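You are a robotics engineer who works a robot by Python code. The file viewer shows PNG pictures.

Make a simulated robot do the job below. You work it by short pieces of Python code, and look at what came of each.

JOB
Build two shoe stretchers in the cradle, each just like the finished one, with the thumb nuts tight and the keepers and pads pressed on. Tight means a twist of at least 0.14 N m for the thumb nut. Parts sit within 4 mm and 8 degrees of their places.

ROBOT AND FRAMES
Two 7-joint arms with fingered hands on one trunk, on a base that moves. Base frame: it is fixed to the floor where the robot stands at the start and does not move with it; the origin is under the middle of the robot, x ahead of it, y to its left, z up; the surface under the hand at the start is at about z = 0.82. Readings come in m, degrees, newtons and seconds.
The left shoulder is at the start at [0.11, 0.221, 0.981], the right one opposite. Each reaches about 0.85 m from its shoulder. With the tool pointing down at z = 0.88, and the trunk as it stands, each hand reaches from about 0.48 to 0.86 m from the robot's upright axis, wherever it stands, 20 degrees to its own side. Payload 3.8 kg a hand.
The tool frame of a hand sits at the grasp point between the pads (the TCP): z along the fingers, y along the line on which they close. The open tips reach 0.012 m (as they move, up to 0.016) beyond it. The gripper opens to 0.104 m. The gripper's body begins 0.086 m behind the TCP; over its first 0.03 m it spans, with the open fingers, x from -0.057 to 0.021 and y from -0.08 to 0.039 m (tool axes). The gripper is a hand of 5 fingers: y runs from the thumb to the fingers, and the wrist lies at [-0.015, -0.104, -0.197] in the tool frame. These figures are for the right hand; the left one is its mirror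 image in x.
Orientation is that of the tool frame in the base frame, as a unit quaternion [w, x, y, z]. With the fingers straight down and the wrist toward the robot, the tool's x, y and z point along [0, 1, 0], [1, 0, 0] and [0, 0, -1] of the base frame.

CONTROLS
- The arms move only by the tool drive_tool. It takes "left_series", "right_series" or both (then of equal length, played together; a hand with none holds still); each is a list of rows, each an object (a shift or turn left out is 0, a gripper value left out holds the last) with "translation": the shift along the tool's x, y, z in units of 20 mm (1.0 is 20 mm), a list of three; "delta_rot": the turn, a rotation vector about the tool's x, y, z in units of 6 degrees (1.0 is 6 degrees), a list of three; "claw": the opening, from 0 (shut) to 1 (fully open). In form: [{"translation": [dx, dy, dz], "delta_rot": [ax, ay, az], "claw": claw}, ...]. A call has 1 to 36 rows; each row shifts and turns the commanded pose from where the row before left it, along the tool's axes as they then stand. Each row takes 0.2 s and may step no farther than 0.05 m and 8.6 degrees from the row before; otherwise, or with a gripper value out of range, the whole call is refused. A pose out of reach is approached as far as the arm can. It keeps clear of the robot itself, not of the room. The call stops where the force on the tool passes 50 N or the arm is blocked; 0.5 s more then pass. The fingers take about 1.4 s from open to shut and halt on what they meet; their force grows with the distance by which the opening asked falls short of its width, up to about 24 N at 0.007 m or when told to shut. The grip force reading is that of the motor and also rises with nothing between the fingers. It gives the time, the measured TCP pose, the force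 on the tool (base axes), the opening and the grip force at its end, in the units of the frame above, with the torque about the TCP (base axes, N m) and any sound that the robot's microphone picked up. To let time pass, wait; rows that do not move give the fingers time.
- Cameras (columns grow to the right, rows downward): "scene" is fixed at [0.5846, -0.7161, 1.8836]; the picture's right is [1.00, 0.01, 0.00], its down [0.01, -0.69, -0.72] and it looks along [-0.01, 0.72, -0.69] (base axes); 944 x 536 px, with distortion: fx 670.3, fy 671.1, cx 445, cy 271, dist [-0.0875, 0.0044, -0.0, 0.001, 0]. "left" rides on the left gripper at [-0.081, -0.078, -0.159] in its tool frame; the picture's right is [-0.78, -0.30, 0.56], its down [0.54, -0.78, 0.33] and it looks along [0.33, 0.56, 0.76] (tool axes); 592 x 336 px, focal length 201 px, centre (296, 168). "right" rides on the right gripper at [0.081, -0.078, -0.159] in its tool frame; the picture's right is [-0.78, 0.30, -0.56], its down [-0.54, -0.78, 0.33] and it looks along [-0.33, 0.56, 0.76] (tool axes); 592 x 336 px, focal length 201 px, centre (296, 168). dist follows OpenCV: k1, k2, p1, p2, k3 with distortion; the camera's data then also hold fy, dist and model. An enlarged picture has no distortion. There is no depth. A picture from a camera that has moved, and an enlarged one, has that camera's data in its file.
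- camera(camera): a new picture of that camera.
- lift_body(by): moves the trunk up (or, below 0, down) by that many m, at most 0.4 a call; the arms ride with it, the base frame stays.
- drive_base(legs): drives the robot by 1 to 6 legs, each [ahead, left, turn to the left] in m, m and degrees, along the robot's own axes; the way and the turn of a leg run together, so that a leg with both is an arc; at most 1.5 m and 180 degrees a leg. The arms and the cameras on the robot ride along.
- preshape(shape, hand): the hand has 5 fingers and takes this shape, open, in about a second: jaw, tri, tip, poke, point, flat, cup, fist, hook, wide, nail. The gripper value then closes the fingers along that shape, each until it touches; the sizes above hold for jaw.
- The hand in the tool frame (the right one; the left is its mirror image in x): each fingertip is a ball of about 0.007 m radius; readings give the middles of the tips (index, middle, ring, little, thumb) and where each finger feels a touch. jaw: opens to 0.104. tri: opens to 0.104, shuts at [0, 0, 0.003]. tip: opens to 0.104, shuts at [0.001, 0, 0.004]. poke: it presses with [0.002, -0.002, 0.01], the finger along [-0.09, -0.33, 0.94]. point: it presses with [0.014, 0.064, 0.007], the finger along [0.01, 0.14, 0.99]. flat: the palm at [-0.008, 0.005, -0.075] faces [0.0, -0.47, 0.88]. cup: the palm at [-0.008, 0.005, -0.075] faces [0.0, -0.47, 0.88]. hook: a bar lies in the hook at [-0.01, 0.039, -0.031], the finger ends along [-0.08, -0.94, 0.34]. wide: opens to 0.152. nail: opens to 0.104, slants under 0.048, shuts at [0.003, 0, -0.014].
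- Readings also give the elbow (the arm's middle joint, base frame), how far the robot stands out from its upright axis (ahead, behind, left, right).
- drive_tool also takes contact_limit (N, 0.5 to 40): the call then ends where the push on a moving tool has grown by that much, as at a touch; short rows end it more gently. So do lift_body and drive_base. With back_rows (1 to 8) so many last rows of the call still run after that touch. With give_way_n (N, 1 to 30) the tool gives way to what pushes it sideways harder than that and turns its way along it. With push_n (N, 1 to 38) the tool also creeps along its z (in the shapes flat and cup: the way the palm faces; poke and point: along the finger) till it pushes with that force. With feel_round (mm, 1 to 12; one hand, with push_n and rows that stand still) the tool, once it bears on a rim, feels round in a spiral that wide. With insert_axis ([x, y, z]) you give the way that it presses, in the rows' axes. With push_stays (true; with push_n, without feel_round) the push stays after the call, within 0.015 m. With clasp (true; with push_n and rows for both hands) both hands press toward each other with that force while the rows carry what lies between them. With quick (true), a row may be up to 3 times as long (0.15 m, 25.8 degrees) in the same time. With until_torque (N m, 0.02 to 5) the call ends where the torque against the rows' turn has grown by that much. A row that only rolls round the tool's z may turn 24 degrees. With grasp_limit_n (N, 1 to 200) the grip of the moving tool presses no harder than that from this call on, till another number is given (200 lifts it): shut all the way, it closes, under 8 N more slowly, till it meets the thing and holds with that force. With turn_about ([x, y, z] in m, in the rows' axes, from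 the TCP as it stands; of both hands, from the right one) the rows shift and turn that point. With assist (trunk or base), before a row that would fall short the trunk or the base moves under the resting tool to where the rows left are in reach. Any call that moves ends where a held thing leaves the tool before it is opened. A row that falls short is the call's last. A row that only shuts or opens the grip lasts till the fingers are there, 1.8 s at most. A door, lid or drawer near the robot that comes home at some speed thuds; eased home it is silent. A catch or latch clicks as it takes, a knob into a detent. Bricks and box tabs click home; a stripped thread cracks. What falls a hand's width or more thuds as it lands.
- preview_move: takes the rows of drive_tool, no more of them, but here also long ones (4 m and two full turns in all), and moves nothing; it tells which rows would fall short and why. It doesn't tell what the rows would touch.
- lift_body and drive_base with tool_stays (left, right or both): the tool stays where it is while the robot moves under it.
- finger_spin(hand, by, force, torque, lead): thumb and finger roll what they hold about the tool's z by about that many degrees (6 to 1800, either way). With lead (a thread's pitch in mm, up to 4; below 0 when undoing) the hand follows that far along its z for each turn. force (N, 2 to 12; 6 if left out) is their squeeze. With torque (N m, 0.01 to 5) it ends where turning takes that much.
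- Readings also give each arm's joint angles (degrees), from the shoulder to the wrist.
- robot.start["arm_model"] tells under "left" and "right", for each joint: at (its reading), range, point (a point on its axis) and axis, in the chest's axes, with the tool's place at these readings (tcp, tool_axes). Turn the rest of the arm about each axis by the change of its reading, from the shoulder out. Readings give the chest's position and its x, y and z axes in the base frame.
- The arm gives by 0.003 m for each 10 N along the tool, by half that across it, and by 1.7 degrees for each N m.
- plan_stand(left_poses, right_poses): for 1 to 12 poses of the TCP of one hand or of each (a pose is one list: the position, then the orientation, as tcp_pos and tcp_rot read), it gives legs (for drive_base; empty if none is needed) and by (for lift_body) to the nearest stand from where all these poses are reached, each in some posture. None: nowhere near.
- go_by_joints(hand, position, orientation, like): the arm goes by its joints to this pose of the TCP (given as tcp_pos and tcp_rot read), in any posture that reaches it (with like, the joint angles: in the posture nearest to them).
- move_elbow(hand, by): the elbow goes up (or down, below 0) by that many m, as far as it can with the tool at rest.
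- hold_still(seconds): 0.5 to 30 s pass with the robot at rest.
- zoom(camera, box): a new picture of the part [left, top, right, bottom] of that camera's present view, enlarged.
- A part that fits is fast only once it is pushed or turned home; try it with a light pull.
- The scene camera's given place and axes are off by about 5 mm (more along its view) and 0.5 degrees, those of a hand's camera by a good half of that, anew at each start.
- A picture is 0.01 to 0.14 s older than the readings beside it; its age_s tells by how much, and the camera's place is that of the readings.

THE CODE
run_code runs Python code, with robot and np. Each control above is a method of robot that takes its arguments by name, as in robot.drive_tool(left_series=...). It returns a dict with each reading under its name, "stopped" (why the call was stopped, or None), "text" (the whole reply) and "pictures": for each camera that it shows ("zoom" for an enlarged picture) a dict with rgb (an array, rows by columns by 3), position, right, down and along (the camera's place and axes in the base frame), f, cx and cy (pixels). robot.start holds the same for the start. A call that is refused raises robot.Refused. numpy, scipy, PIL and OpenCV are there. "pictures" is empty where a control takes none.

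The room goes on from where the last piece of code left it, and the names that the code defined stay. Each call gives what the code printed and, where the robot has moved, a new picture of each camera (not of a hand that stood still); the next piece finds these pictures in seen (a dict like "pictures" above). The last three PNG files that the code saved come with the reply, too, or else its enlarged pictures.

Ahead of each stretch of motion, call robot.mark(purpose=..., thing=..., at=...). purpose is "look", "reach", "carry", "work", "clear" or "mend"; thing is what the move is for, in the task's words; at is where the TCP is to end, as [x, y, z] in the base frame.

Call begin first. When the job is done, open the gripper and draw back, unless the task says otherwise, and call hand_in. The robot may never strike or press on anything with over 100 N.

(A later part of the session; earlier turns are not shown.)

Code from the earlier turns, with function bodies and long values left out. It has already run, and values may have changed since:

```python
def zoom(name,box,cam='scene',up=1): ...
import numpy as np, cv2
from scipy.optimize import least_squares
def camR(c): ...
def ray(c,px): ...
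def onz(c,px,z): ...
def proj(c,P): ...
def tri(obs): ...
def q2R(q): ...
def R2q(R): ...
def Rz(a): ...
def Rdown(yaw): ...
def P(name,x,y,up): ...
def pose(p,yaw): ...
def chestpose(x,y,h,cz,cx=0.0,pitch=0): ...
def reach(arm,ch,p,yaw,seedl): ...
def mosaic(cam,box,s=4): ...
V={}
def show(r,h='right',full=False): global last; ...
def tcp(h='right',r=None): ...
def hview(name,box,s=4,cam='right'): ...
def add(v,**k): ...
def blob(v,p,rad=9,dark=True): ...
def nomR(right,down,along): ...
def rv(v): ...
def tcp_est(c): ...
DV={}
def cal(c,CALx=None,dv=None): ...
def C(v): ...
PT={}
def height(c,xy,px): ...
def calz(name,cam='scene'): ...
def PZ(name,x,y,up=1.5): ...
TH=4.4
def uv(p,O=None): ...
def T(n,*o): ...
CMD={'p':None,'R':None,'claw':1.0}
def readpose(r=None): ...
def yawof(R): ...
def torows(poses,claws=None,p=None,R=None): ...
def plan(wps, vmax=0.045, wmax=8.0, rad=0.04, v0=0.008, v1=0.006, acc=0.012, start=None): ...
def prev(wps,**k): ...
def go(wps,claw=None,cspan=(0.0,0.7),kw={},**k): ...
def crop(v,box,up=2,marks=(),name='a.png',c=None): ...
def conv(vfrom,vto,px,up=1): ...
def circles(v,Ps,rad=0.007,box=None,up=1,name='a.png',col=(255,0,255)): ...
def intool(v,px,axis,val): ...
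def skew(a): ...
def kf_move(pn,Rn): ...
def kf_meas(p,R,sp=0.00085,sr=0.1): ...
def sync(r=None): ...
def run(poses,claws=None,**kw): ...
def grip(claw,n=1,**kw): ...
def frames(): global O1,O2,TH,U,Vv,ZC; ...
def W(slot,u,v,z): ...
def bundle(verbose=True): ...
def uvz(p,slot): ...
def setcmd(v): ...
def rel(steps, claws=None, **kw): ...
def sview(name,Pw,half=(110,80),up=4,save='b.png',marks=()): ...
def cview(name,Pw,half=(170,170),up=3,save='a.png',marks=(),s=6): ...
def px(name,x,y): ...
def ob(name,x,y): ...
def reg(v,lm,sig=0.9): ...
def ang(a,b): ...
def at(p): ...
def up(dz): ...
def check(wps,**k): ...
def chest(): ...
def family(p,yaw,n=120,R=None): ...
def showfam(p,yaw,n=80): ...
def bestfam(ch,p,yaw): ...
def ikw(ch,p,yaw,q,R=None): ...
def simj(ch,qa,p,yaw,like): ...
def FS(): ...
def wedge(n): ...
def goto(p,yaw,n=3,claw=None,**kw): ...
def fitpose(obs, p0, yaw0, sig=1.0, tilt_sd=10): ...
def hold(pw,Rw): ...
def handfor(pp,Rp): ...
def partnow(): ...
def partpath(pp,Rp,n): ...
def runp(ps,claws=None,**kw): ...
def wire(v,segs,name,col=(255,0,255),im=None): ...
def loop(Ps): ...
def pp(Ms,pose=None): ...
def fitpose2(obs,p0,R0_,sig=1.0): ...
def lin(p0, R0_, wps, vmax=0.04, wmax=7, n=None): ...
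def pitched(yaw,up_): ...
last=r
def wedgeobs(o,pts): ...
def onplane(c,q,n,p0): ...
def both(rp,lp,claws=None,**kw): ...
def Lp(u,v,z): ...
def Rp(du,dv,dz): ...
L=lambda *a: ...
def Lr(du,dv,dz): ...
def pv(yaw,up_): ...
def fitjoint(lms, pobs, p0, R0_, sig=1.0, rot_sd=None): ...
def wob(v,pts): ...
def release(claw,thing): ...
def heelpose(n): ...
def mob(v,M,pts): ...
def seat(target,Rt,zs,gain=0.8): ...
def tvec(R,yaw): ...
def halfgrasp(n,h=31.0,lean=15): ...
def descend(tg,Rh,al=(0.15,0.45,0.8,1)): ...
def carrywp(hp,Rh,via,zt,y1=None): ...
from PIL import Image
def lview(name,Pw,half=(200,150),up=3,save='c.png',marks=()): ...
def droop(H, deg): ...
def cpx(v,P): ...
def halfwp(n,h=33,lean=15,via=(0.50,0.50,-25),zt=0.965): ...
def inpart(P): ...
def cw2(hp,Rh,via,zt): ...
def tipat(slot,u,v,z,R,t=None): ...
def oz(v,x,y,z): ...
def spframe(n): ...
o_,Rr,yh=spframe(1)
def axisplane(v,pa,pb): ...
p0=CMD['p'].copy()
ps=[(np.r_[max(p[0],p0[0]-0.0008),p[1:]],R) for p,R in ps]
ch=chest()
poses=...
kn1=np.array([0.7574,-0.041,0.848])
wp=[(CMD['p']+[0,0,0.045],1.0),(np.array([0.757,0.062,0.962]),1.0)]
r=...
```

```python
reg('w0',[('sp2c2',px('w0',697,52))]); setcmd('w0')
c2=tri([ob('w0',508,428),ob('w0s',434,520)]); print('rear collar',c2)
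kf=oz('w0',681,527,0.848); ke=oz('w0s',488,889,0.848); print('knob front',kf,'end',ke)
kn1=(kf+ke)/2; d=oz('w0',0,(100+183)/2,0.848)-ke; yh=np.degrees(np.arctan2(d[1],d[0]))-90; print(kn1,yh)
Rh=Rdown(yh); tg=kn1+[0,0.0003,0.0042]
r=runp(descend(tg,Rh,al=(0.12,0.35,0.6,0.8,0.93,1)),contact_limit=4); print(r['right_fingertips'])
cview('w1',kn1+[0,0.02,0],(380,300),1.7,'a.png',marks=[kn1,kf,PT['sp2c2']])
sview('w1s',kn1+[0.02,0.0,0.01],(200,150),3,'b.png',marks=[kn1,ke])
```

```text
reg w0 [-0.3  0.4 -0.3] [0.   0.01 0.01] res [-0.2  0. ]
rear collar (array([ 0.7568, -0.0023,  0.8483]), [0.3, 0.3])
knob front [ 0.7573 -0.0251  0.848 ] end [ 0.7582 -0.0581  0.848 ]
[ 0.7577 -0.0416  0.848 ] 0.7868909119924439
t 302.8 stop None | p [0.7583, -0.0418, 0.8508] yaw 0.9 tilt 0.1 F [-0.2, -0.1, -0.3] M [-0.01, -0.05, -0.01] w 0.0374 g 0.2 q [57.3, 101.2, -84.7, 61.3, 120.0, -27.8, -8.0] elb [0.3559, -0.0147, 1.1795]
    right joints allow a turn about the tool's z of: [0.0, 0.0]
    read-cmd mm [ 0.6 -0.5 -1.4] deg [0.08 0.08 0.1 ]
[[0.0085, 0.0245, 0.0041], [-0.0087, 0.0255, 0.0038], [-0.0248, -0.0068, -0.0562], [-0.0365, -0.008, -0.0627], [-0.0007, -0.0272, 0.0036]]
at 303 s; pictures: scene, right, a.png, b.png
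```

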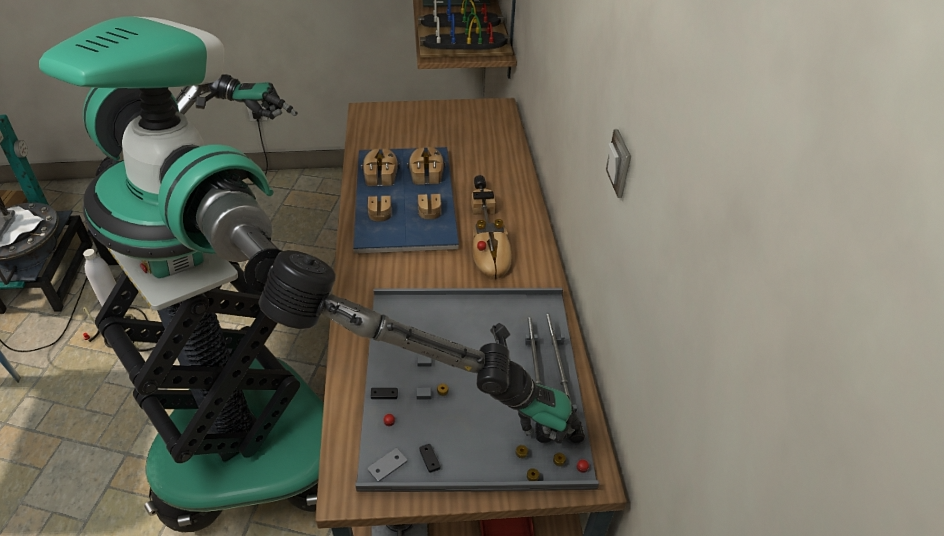

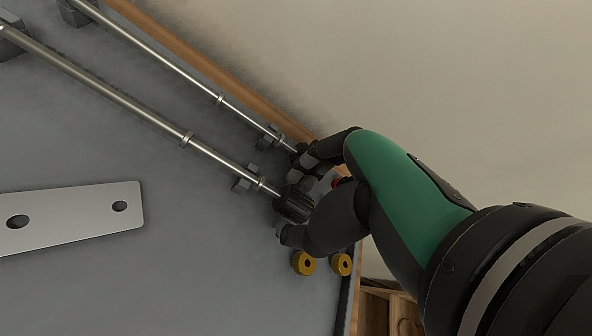

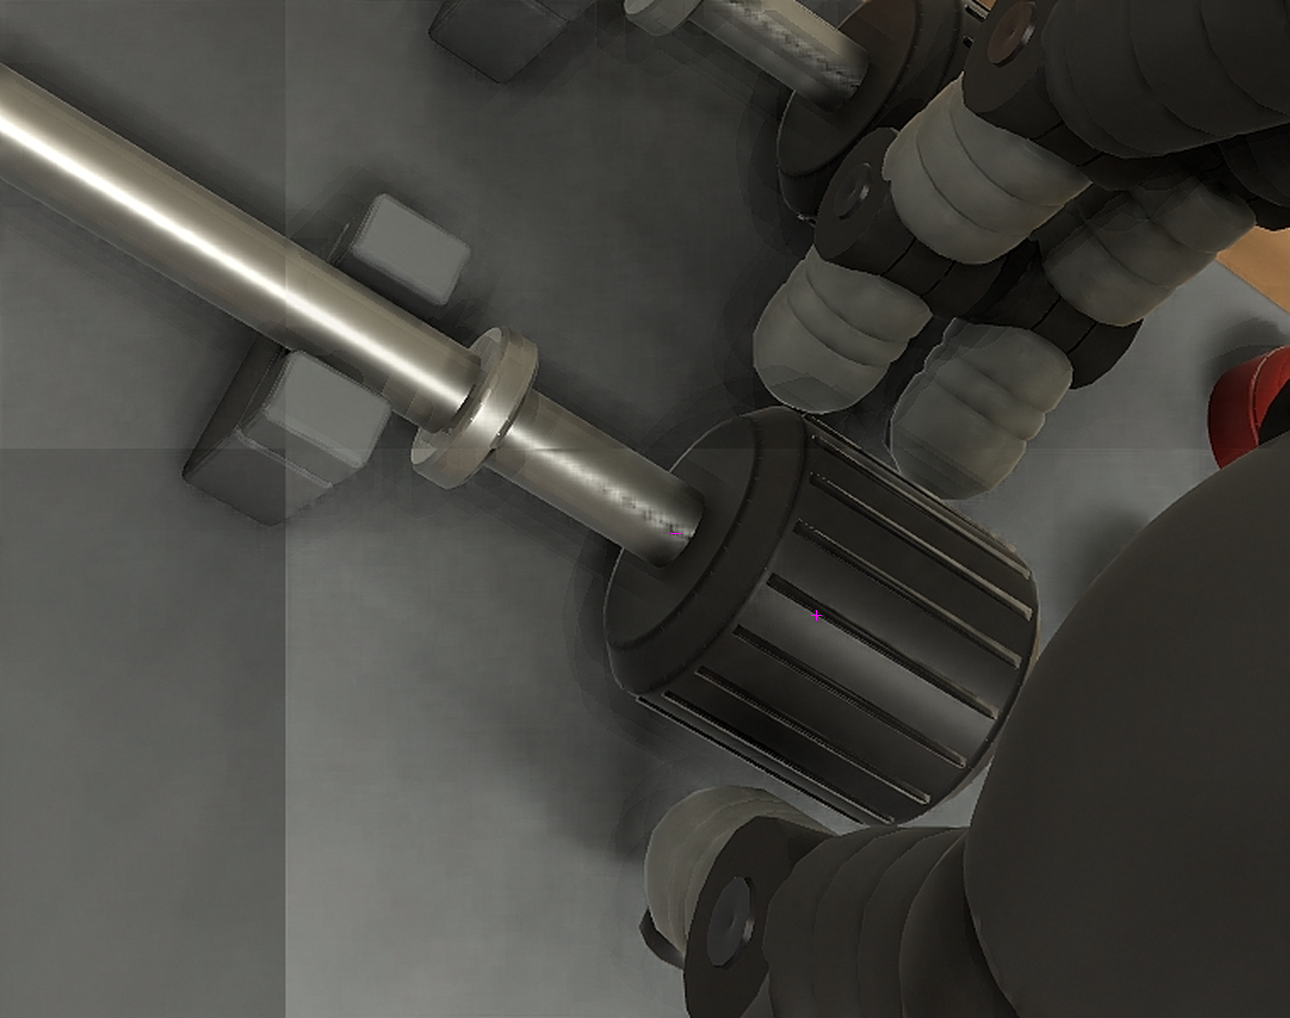

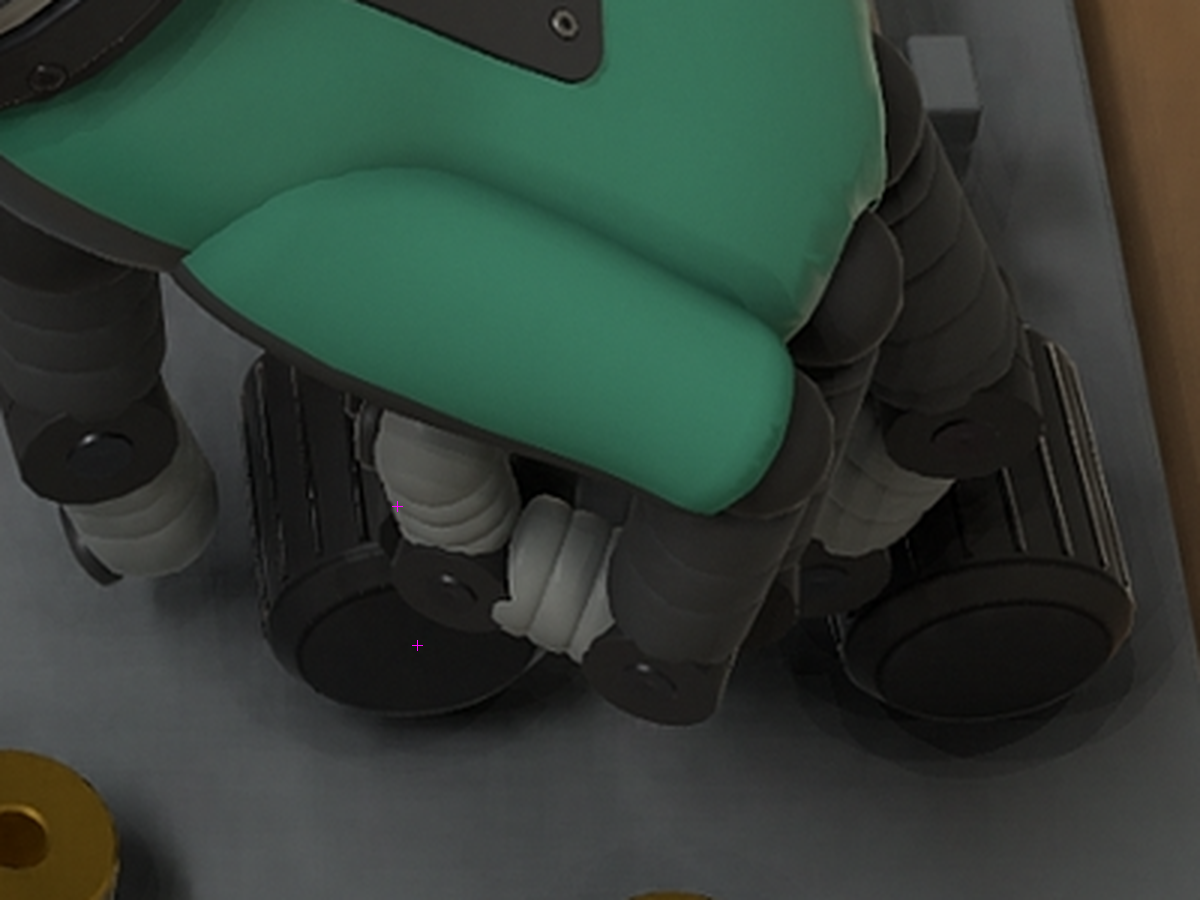

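```python
sview('w1a',np.array([0.785,0.20,0.8475]),(220,170),3,'a.png')
hview('w1b',[0,0,330,190],4); Image.fromarray(V['w1b']['rgb']).save('b.png'); print(last['text'])
```

```text
clock: 302.8
left_tcp_pos: [0.1261, 0.8408, 0.9592]
left_tcp_rot: [0.226, 0.721, 0.625, 0.196]
left_force: [0.8, 0.6, -0.2]
left_moment: [0.01, 0.02, 0.0]
left_gripper_width: 0.0
left_grasp_force: 0.1
left_shape: point
left_fingertips: [[-0.0141, 0.0632, -0.0001], [0.0098, -0.007, -0.0591], [0.0246, -0.0096, -0.0616], [0.037, -0.0103, -0.0672], [-0.0184, 0.0296, -0.0272]]
left_joint angles: [-5.6, 32.5, 30.1, 121.5, 96.1, -71.4, -49.3]
left_elbow: [-0.2564, 0.6514, 0.9201]
right_tcp_pos: [0.7583, -0.0418, 0.8508]
right_tcp_rot: [-0.001, 0.702, 0.713, 0.0]
right_force: [-0.2, -0.1, -0.3]
right_moment: [-0.01, -0.05, -0.01]
right_gripper_width: 0.0374
right_grasp_force: 0.2
right_shape: tri
right_fingertips: [[0.0085, 0.0245, 0.0041], [-0.0087, 0.0255, 0.0038], [-0.0248, -0.0068, -0.0562], [-0.0365, -0.008, -0.0627], [-0.0007, -0.0272, 0.0036]]
right_joint angles: [57.3, 101.2, -84.7, 61.3, 120.0, -27.8, -8.0]
right_elbow: [0.3559, -0.0147, 1.1795]
right joints allow a turn about the tool's z of: [0.0, 0.0]
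trunk travel left (down, up): [-0.235, 0.221]
robot x, y, heading: [-0.0104, 0.3507, 41.9]
stands out: [0.464, 0.39, 0.497, 0.865]
chest position: [-0.0046, 0.3536, 1.1637]
chest axes: [[0.7374, 0.6631, -0.1285], [-0.6687, 0.7436, 0.0001], [0.0956, 0.0859, 0.9917]]
at 303 s; pictures: a.png, b.png
```

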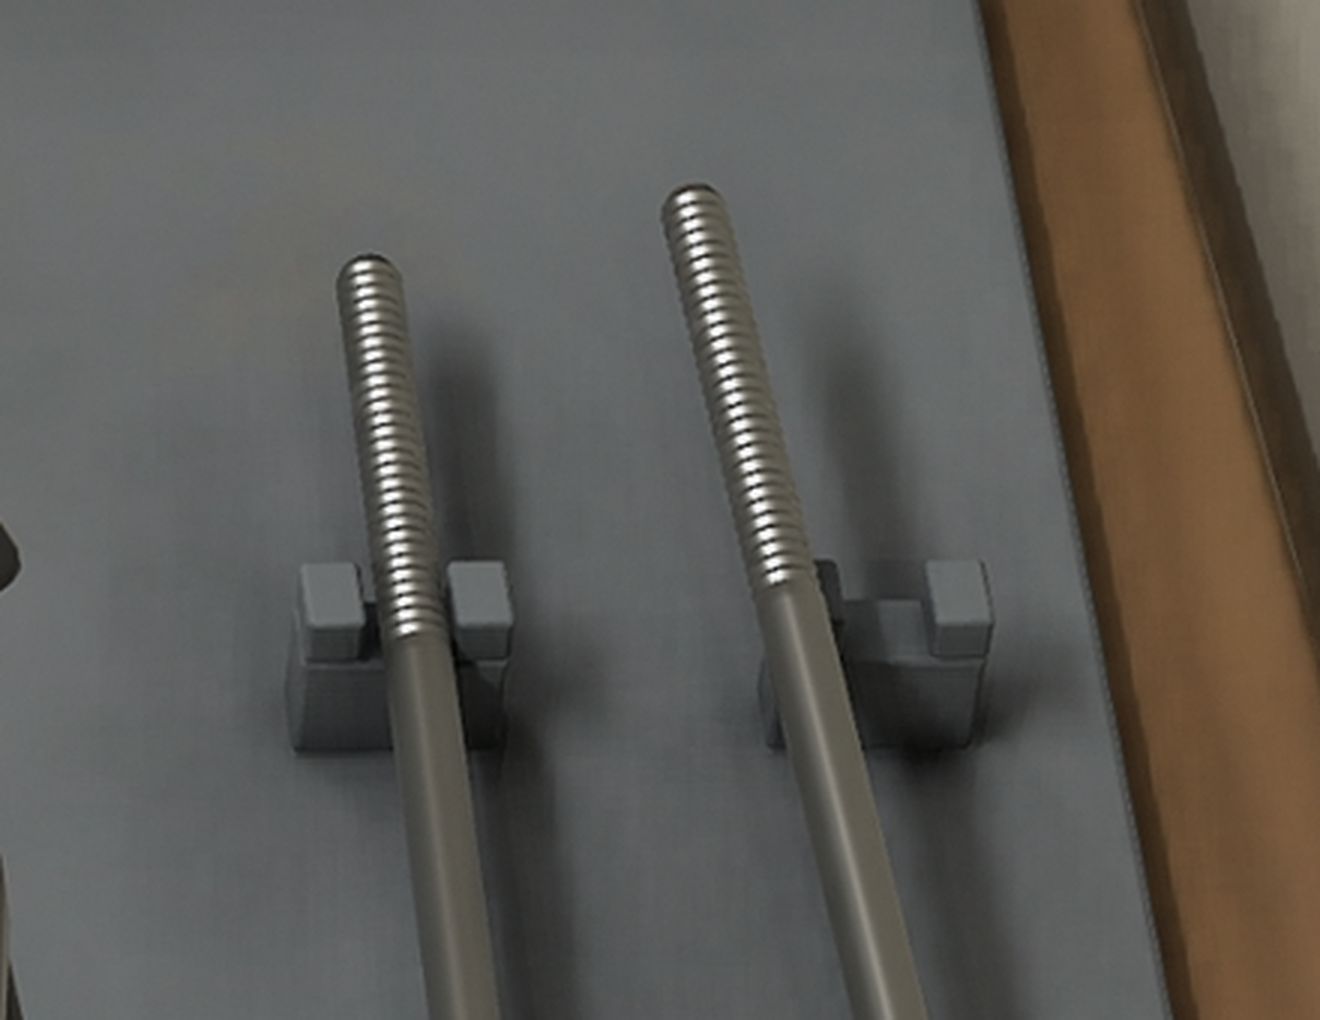

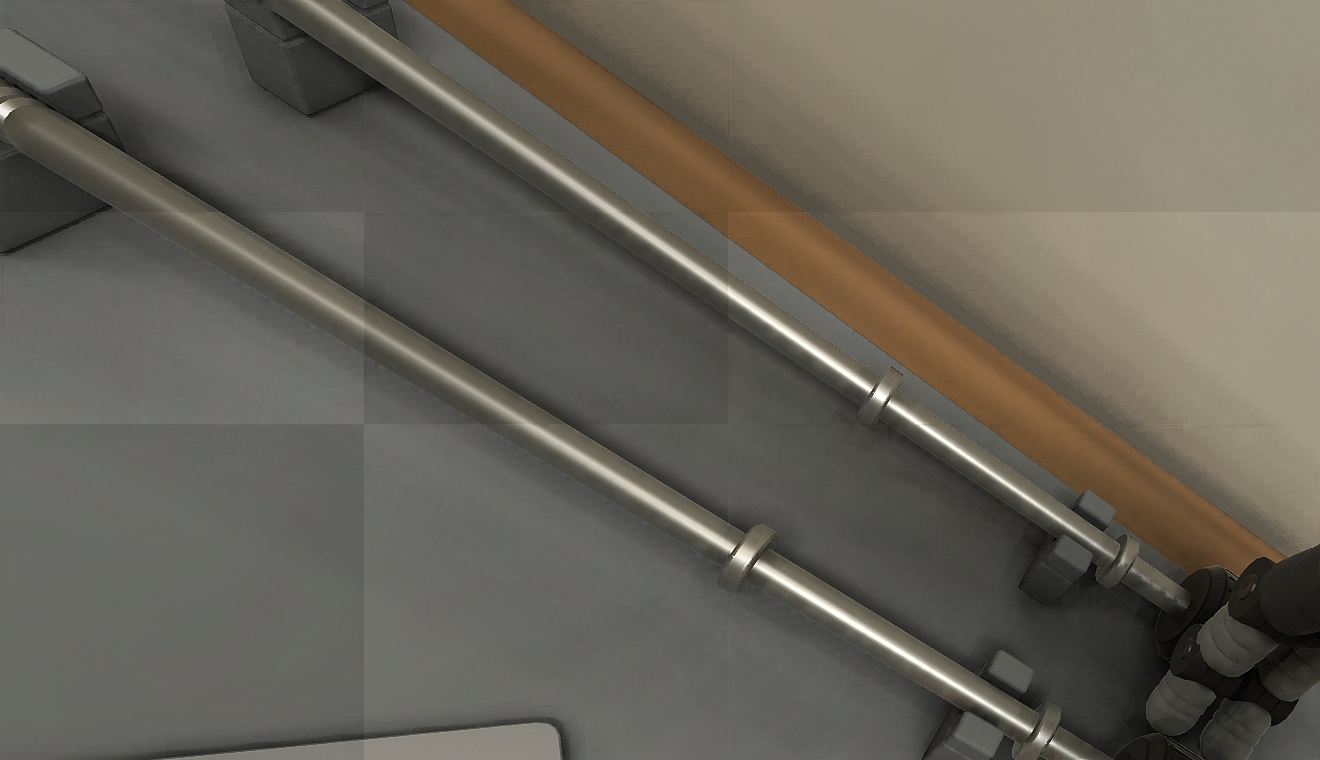

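```python
r=grip(0.1,grasp_limit_n=22); print(r['right_fingertips'])
sview('w2a',np.array([0.785,0.20,0.8475]),(220,170),3,'c.png')
cview('w2',kn1+[0,0.02,0],(380,300),1.7,'a.png',marks=[kn1,kf,PT['sp2c2']])
sview('w2s',kn1+[0.02,0.0,0.01],(200,150),3,'b.png',marks=[kn1,ke])
```

```text
t 304.1 stop None | p [0.7583, -0.0416, 0.8506] yaw 0.9 tilt 0.1 F [-1.3, 0.4, 0.9] M [0.02, 0.01, 0.0] w 0.0244 g 22.1 q [57.3, 101.1, -84.7, 61.3, 120.0, -27.8, -8.0] elb [0.3559, -0.0147, 1.1795]
    left_mean force: [0.07, -0.15, 0.09]
    right_mean force: [0.1, -0.07, 0.13]
    right_touch: [[0.0086, 0.0155, 0.0031], [-0.0098, 0.0151, 0.0029], -, -, [-0.0003, -0.0149, 0.0032]]
    right joints allow a turn about the tool's z of: [0.0, 0.0]
    tips [0.0081, 0.0182, 0.0043] [-0.0003, -0.0188, 0.0038]
[[0.0081, 0.0182, 0.0043], [-0.0097, 0.0184, 0.004], [-0.0252, -0.0064, -0.0612], [-0.0359, -0.0074, -0.0673], [-0.0003, -0.0188, 0.0038]]
at 304 s; pictures: scene, right, c.png, a.png, b.png
```

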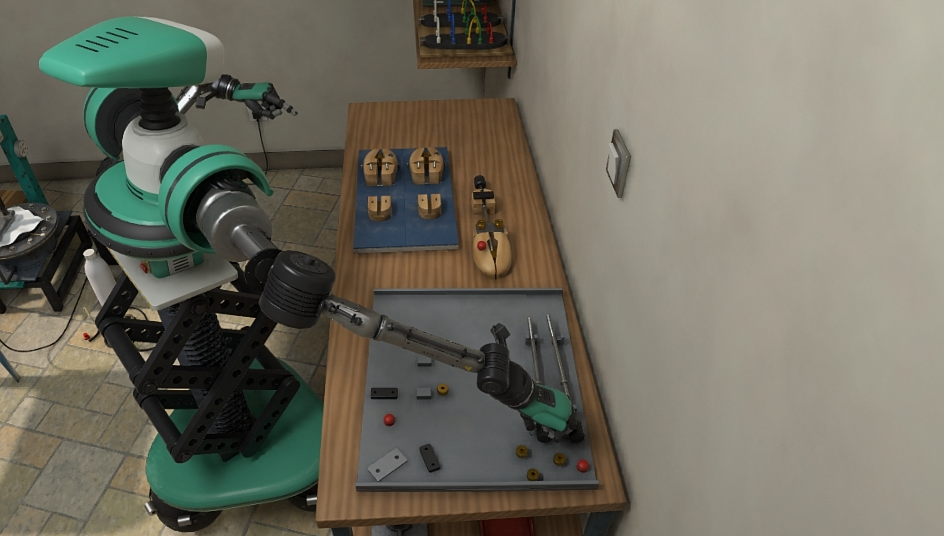

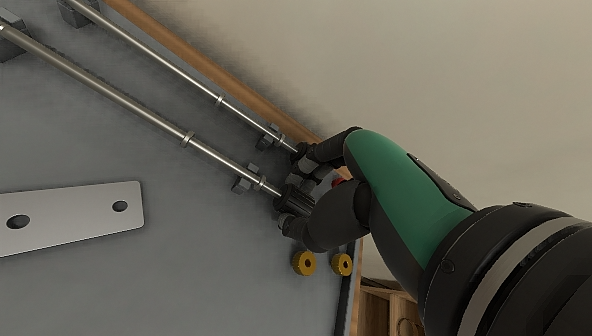

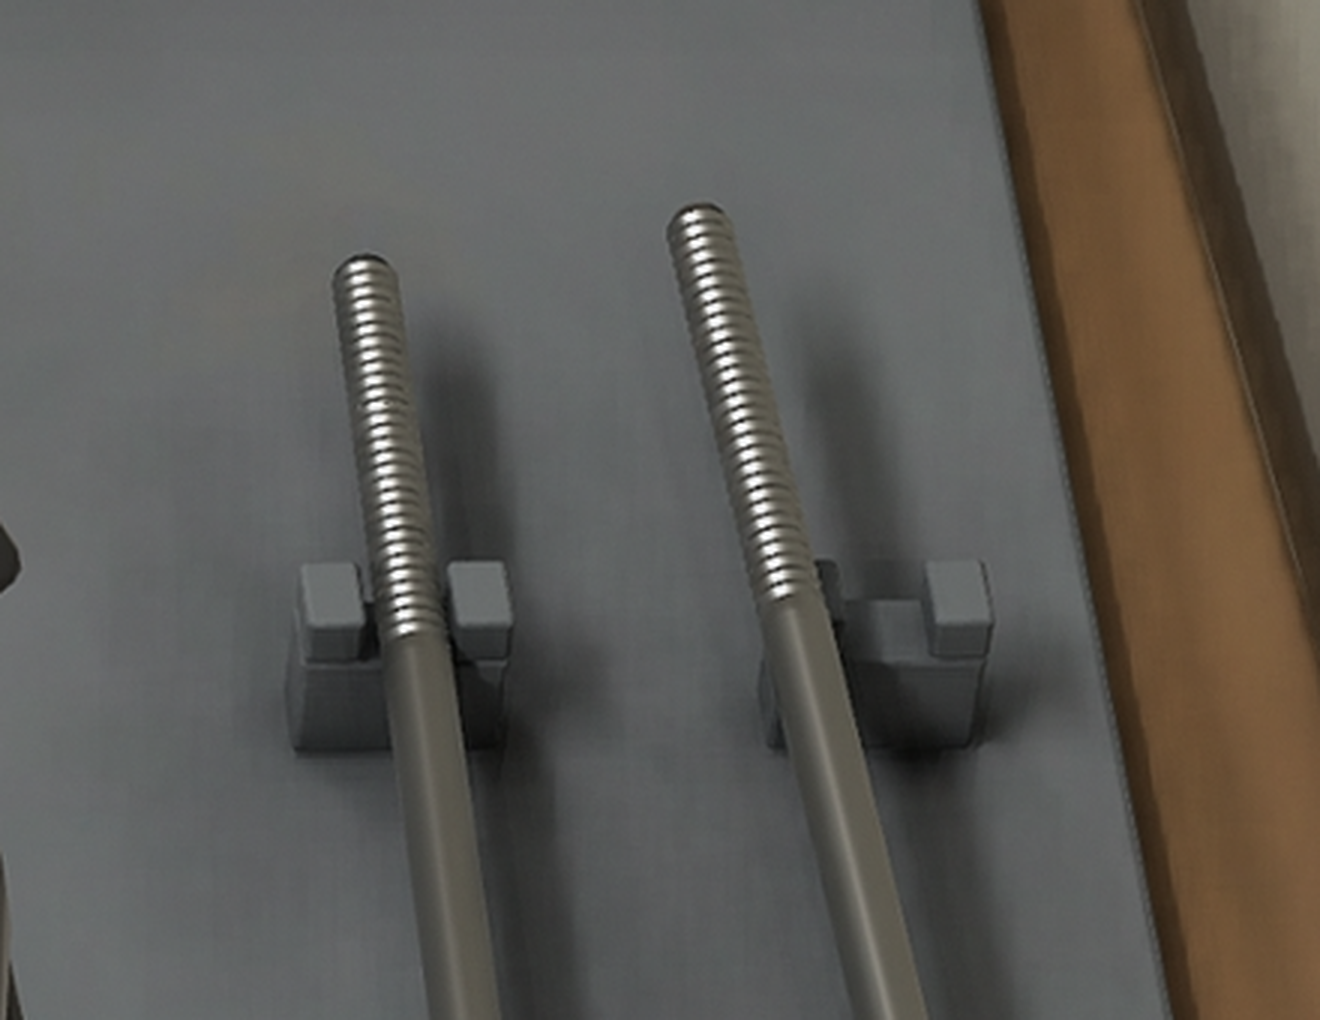

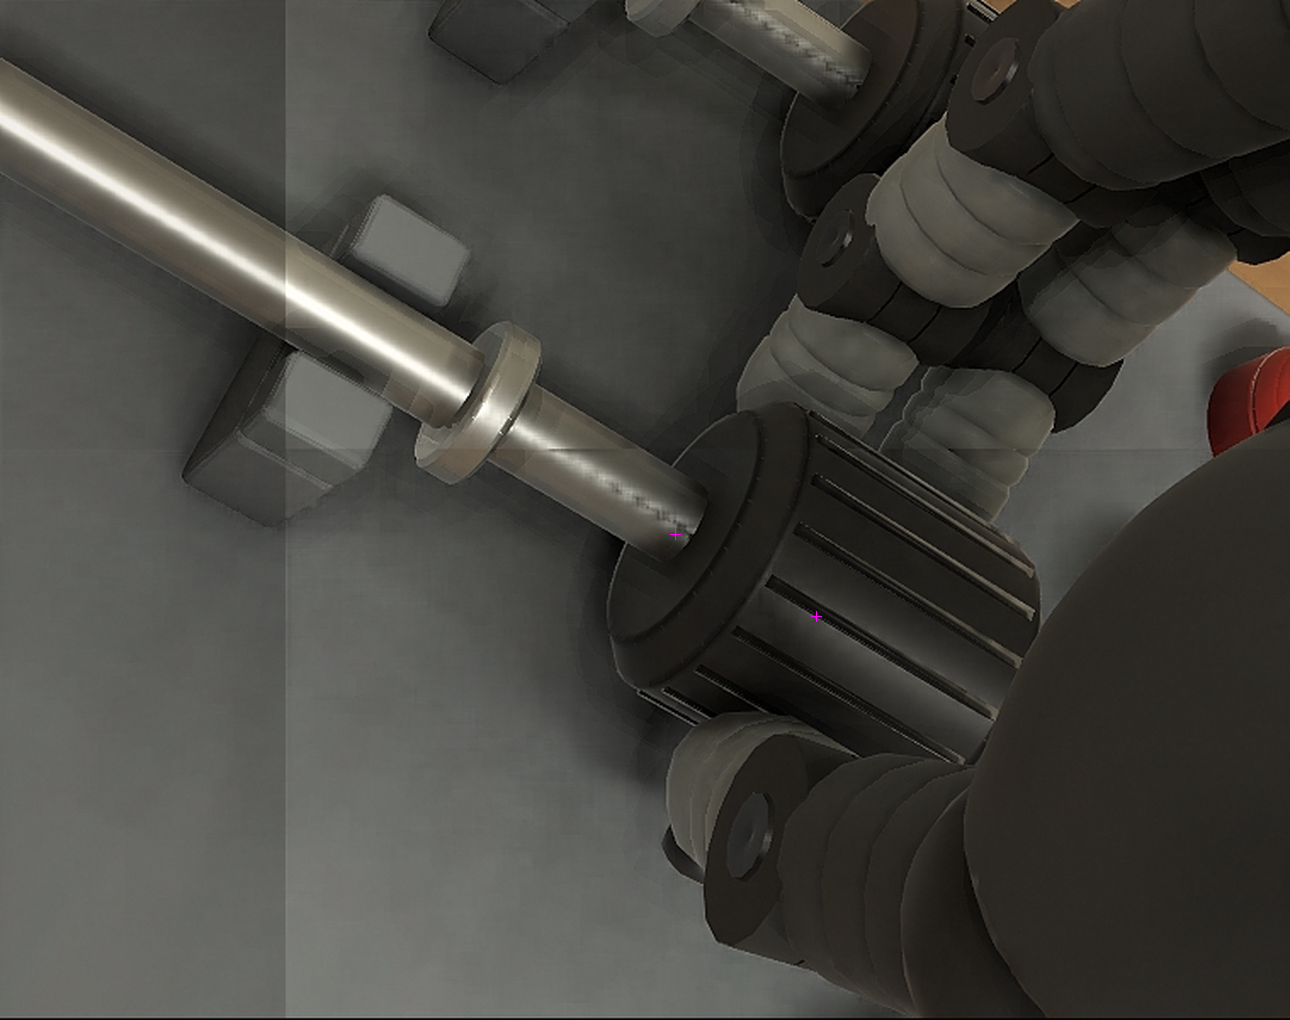

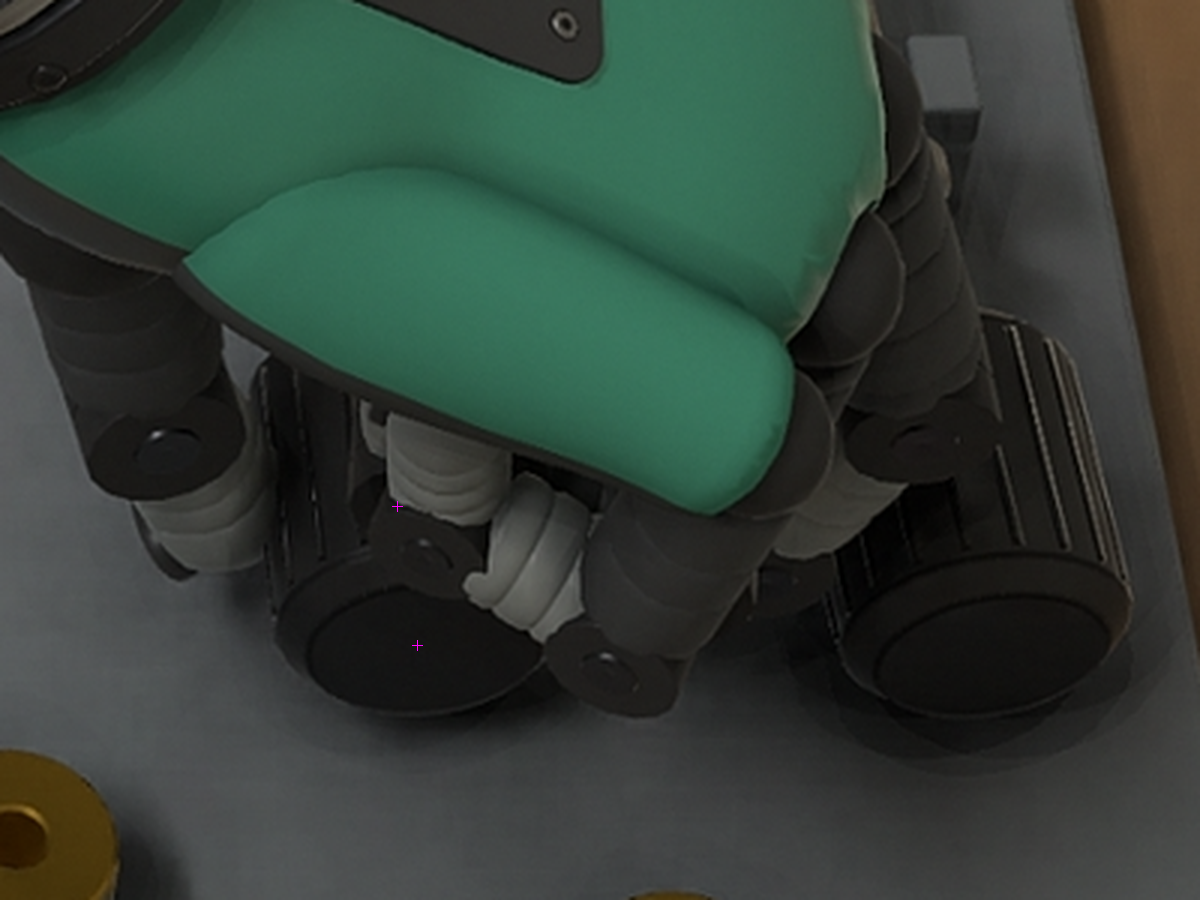

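```python
MS={'c1':np.array([0,0,0.]),'c2':np.array([0,-68.3,0]),'kf':np.array([0,-91.2,0]),'ke':np.array([0,-124.3,0]),'th':np.array([0,111.7,0]),'tip':np.array([0,170.5,0])}
pe=oz('w2s',426,646,0.848); pt=oz('w2a',364,256,0.8515); pt[2]=0.848; d=pt-pe; ys=np.degrees(np.arctan2(d[1],d[0]))-90; Rw=Rz(ys); pw=pe+Rw@[0,0.1243,0]; print(pw,ys,np.linalg.norm(d))
setcmd('w2'); hold(pw,Rw)
robot.mark(purpose='carry',thing='spindle',at=at(W(2,0,-212,0.862)))
p0=CMD['p'].copy(); r=runp([(p0+[dx,0,dz],CMD['R']) for dx,dz in[(0,0.004),(-0.0003,0.012),(-0.001,0.024),(-0.004,0.04),(-0.01,0.056),(-0.016,0.066)]])
print(r['right_fingertips'])
mk=pp([MS[k] for k in MS])
hview('w3',[0,0,330,220],4); V['w3']['box']=(0,0,1320,880); V['w3']['up']=1; crop('w3',V['w3']['box'],1,marks=proj(C('w3'),mk),name='a.png')
sview('w3s',mk[4],(260,230),2.4,'b.png',marks=mk)
```

```text
[0.7566 0.0661 0.848 ] 1.154934930682117 0.29471691823348733
t 305.8 stop None | p [0.742, -0.0406, 0.9168] yaw 0.9 tilt 0.3 F [0.7, 0.5, -1.6] M [-0.07, -0.02, 0.0] w 0.0236 g 21.7 q [56.1, 110.4, -76.9, 70.6, 113.2, -33.7, -1.4] elb [0.3243, -0.0299, 1.2125]
    right_touch: [[0.0084, 0.0153, 0.0028], [-0.0085, 0.0143, 0.0037], -, -, [0.0002, -0.0147, 0.0031]]
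    right joints allow a turn about the tool's z of: [110.0, -50.0]
    read-cmd mm [-0.5  0.4  0.1] deg [-0.27  0.01 -0.02]
[[0.0081, 0.0182, 0.0043], [-0.0097, 0.0184, 0.004], [-0.0253, -0.004, -0.0662], [-0.0376, -0.0052, -0.0704], [-0.0003, -0.0188, 0.0038]]
at 306 s; pictures: scene, right, a.png, b.png
```

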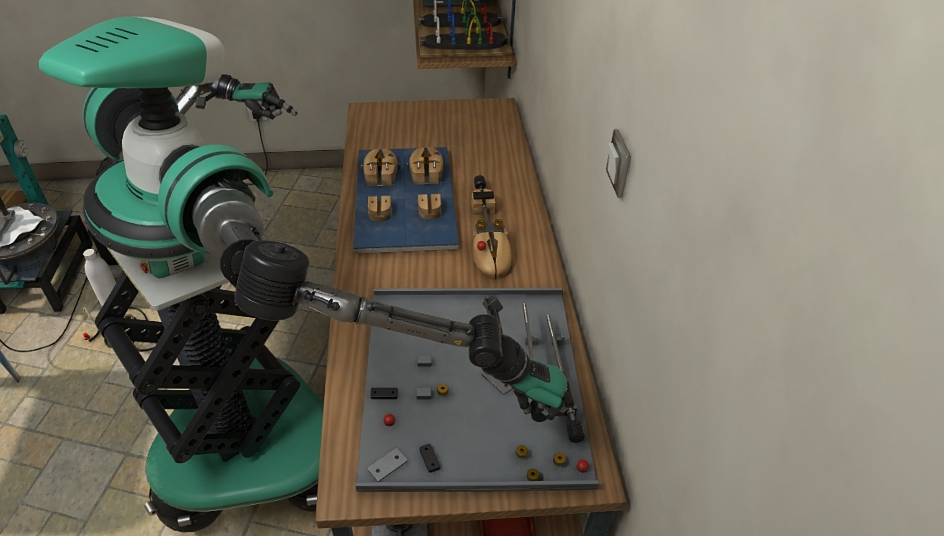

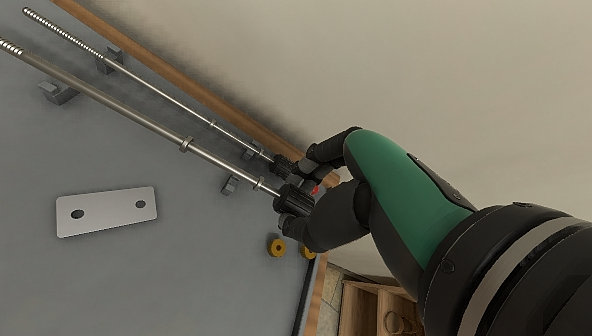

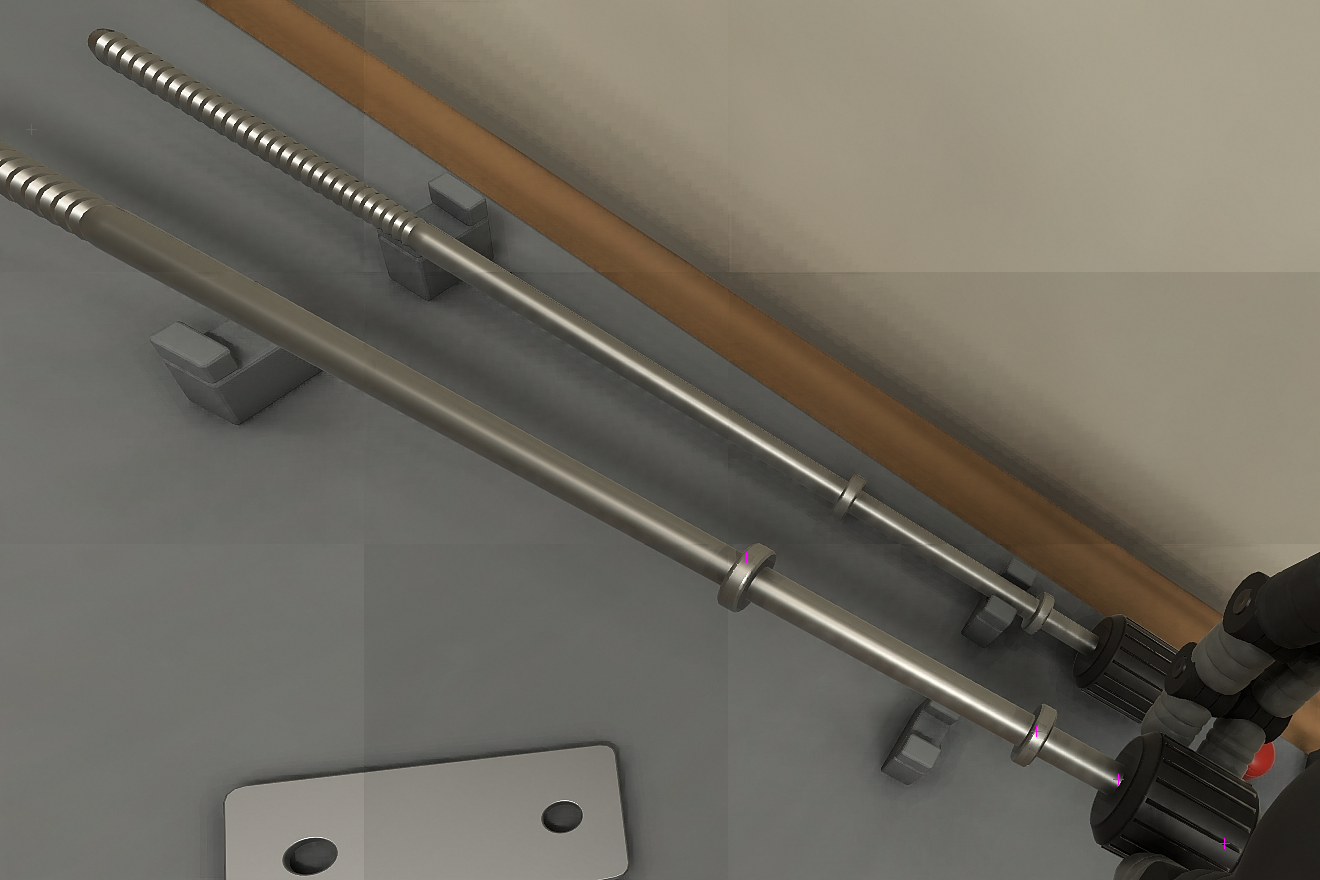

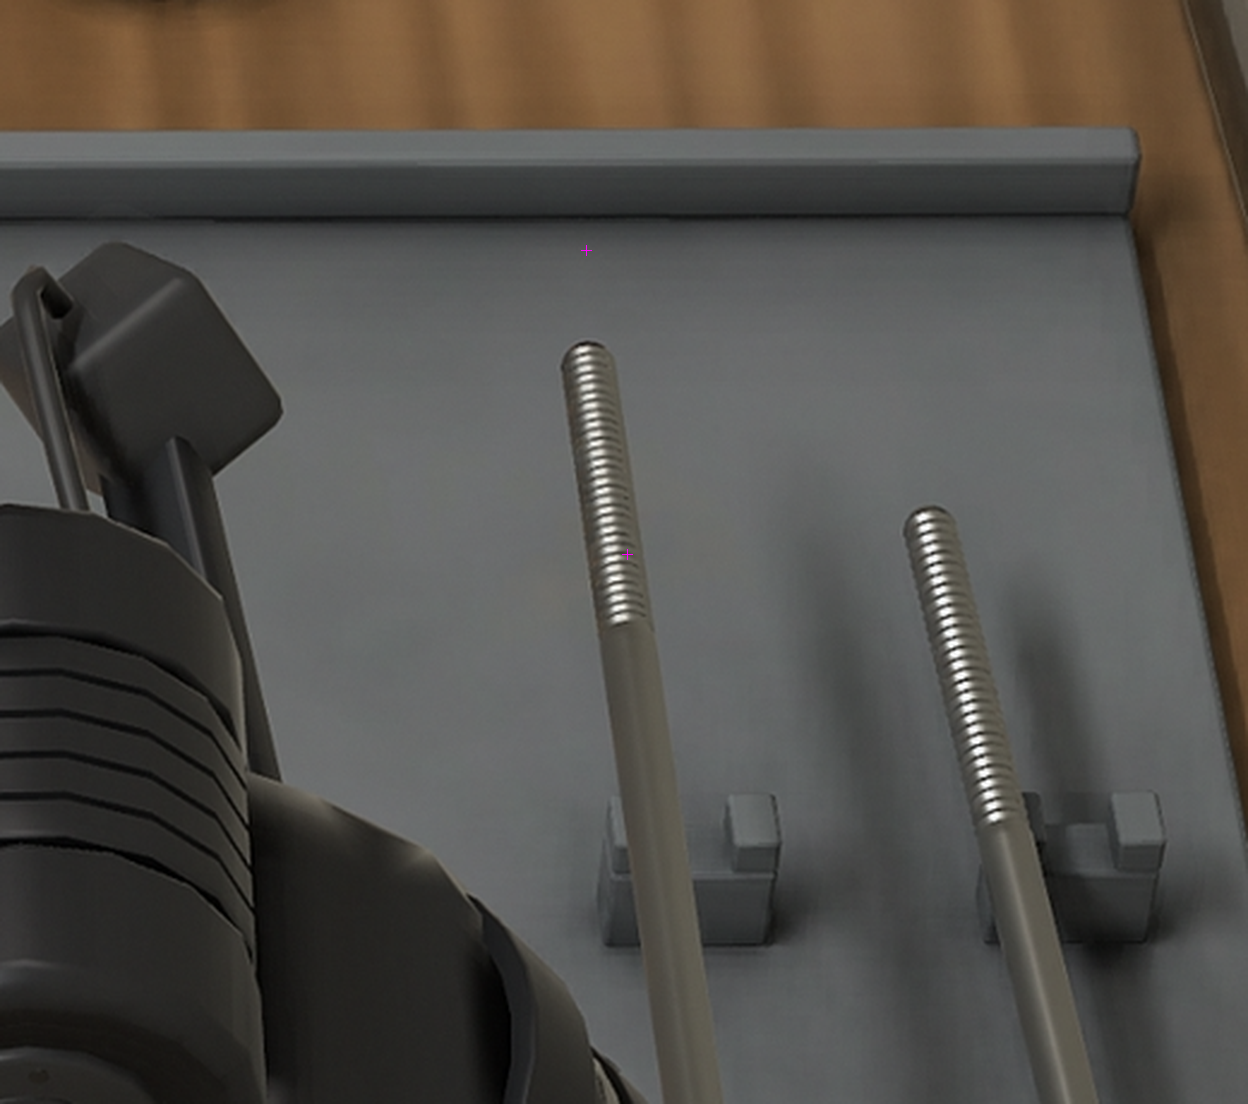

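```python
def fitrod(lms,lines,pts,p0,R0_):
    # lines: (view, pixel on the rod's centre line); pts: (view, name in MS, pixel)
    vs={o[0] for o in lms+lines+pts}; hv=sorted(v for v in vs if V[v]['cam']!='scene')
    def un(x): return p0+x[:3],R0_@rv([x[3],0,x[4]]),{v:x[5+6*i:11+6*i] for i,v in enumerate(hv)}
    def f(x):
        p,R,dv=un(x); cs={v:cal(V[v],None,dv.get(v)) for v in vs}; r=[]
        for v,k,q in lms: r.append(proj(cs[v],PT[k] if isinstance(k,str) else k)[0]-px(v,*q))
        for v,k,q in pts: r.append(proj(cs[v],p+R@(MS[k]/1000))[0]-px(v,*q))
        for v,q in lines:
            a,b=proj(cs[v],np.array([p+R@[0,-0.05,0],p+R@[0,0.05,0]])); t=(b-a)/np.linalg.norm(b-a); e=np.array(px(v,*q))-a; r.append([(e[0]*t[1]-e[1]*t[0])/0.7])
        r.append(x[:3]/0.01); r.append(x[3:5]/0.1)
        for v in hv: r.append(dv[v]/np.r_[[0.0007]*3,[np.radians(0.1)]*3])
        return np.concatenate(r)
    s=least_squares(f,np.zeros(5+6*len(hv)),x_scale=1e-3); p,R,dv=un(s.x); DV.update(dv); sd=np.sqrt(np.diag(np.linalg.inv(s.jac.T@s.jac))); n=2*(len(lms)+len(pts))
    print('res',np.linalg.norm(s.fun[:n].reshape(-1,2),axis=1).round(1),s.fun[n:n+len(lines)].round(1),'sd',(sd[:3]*1000).round(1),np.degrees(sd[3:5]).round(2),'pitch %.2f yaw %.2f'%(np.degrees(np.arcsin(R[2,1])),np.degrees(np.arctan2(R[1,1],R[0,1]))-90))
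    return p,R
pw,Rw=fitrod([],[('w3',(100,224)),('w3',(400,385)),('w3s',(591,385)),('w3s',(690,1090))],[('w3','c1',(747,577)),('w3','c2',(1034,735)),('w3','kf',(1113,777)),('w3s','tip',(587,360))],*partnow())
setcmd('w3'); hold(pw,Rw); print(pw,CMD['R'].T@(pw+Rw@[0,-0.108,0]-CMD['p']))
def spseat(slot,z,u0=-0.7,u1=0.3,v=-104.8,pitch=0):
    yw=TH-np.degrees((u1-u0)/200); R=Rz(yw)@rv([np.radians(pitch),0,0]); return W(slot,u0+(u1-u0)*0.17,v,ZC+z/1000),R
hp,Rh=handfor(*spseat(2,56)); print(hp,yawof(Rh))
y1=yawof(Rh); wp=[(np.array([0.72,-0.01,0.94]),y1,tvec(Rh,y1)),(np.array([0.57,0.30,0.94]),y1,tvec(Rh,y1)),(np.r_[hp[:2]+[0.002,-0.03],0.935],y1,tvec(Rh,y1)),(hp,y1,tvec(Rh,y1))]
if check(wp,vmax=0.03):
    r=go(wp,vmax=0.03); print(r['right_fingertips'])
    mk=pp([MS[k] for k in MS])
    hview('x0',[0,0,330,220],4); V['x0']['box']=(0,0,1320,880); V['x0']['up']=1; crop('x0',V['x0']['box'],1,marks=proj(C('x0'),mk),name='a.png')
    sview('x0s',W(2,0,20,ZC+0.04),(200,170),3,'b.png',marks=mk)
    lview('x0l',W(2,0,-20,ZC+0.04),(330,250),2,'c.png',marks=mk)
```

```text
res [0.1 2.5 2.7 1.1] [ 2.3 -2.2 -1.5  2.1] sd [0.3 0.7 0.7] [0.28 0.12] pitch -4.27 yaw 1.05
[0.7418 0.0658 0.9043] [-0.0016  0.0016  0.0052]
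[0.5362 0.532  0.9013] 3.644241087636334
t 311.1 stop None | p [0.5352, 0.5311, 0.9023] yaw 3.7 tilt 4.5 F [0.6, 0.0, -1.1] M [-0.06, -0.01, -0.02] w 0.0236 g 21.6 q [50.5, 47.1, -45.9, 114.9, 26.9, -100.1, 82.5] elb [0.4256, 0.1721, 1.0137]
    right_touch: [[0.0086, 0.0149, 0.0046], [-0.0084, 0.0152, 0.0034], -, -, [0.0001, -0.0151, 0.0034]]
    right joints allow a turn about the tool's z of: [90.0, -240.0]
    read-cmd mm [-1.  -0.9  1. ] deg [0.29 0.   0.09]
[[0.0081, 0.0182, 0.0043], [-0.0092, 0.0197, 0.0031], [-0.0253, -0.004, -0.0662], [-0.0376, -0.0052, -0.0704], [-0.0003, -0.0188, 0.0038]]
at 311 s; pictures: scene, right, a.png, b.png, c.png
```

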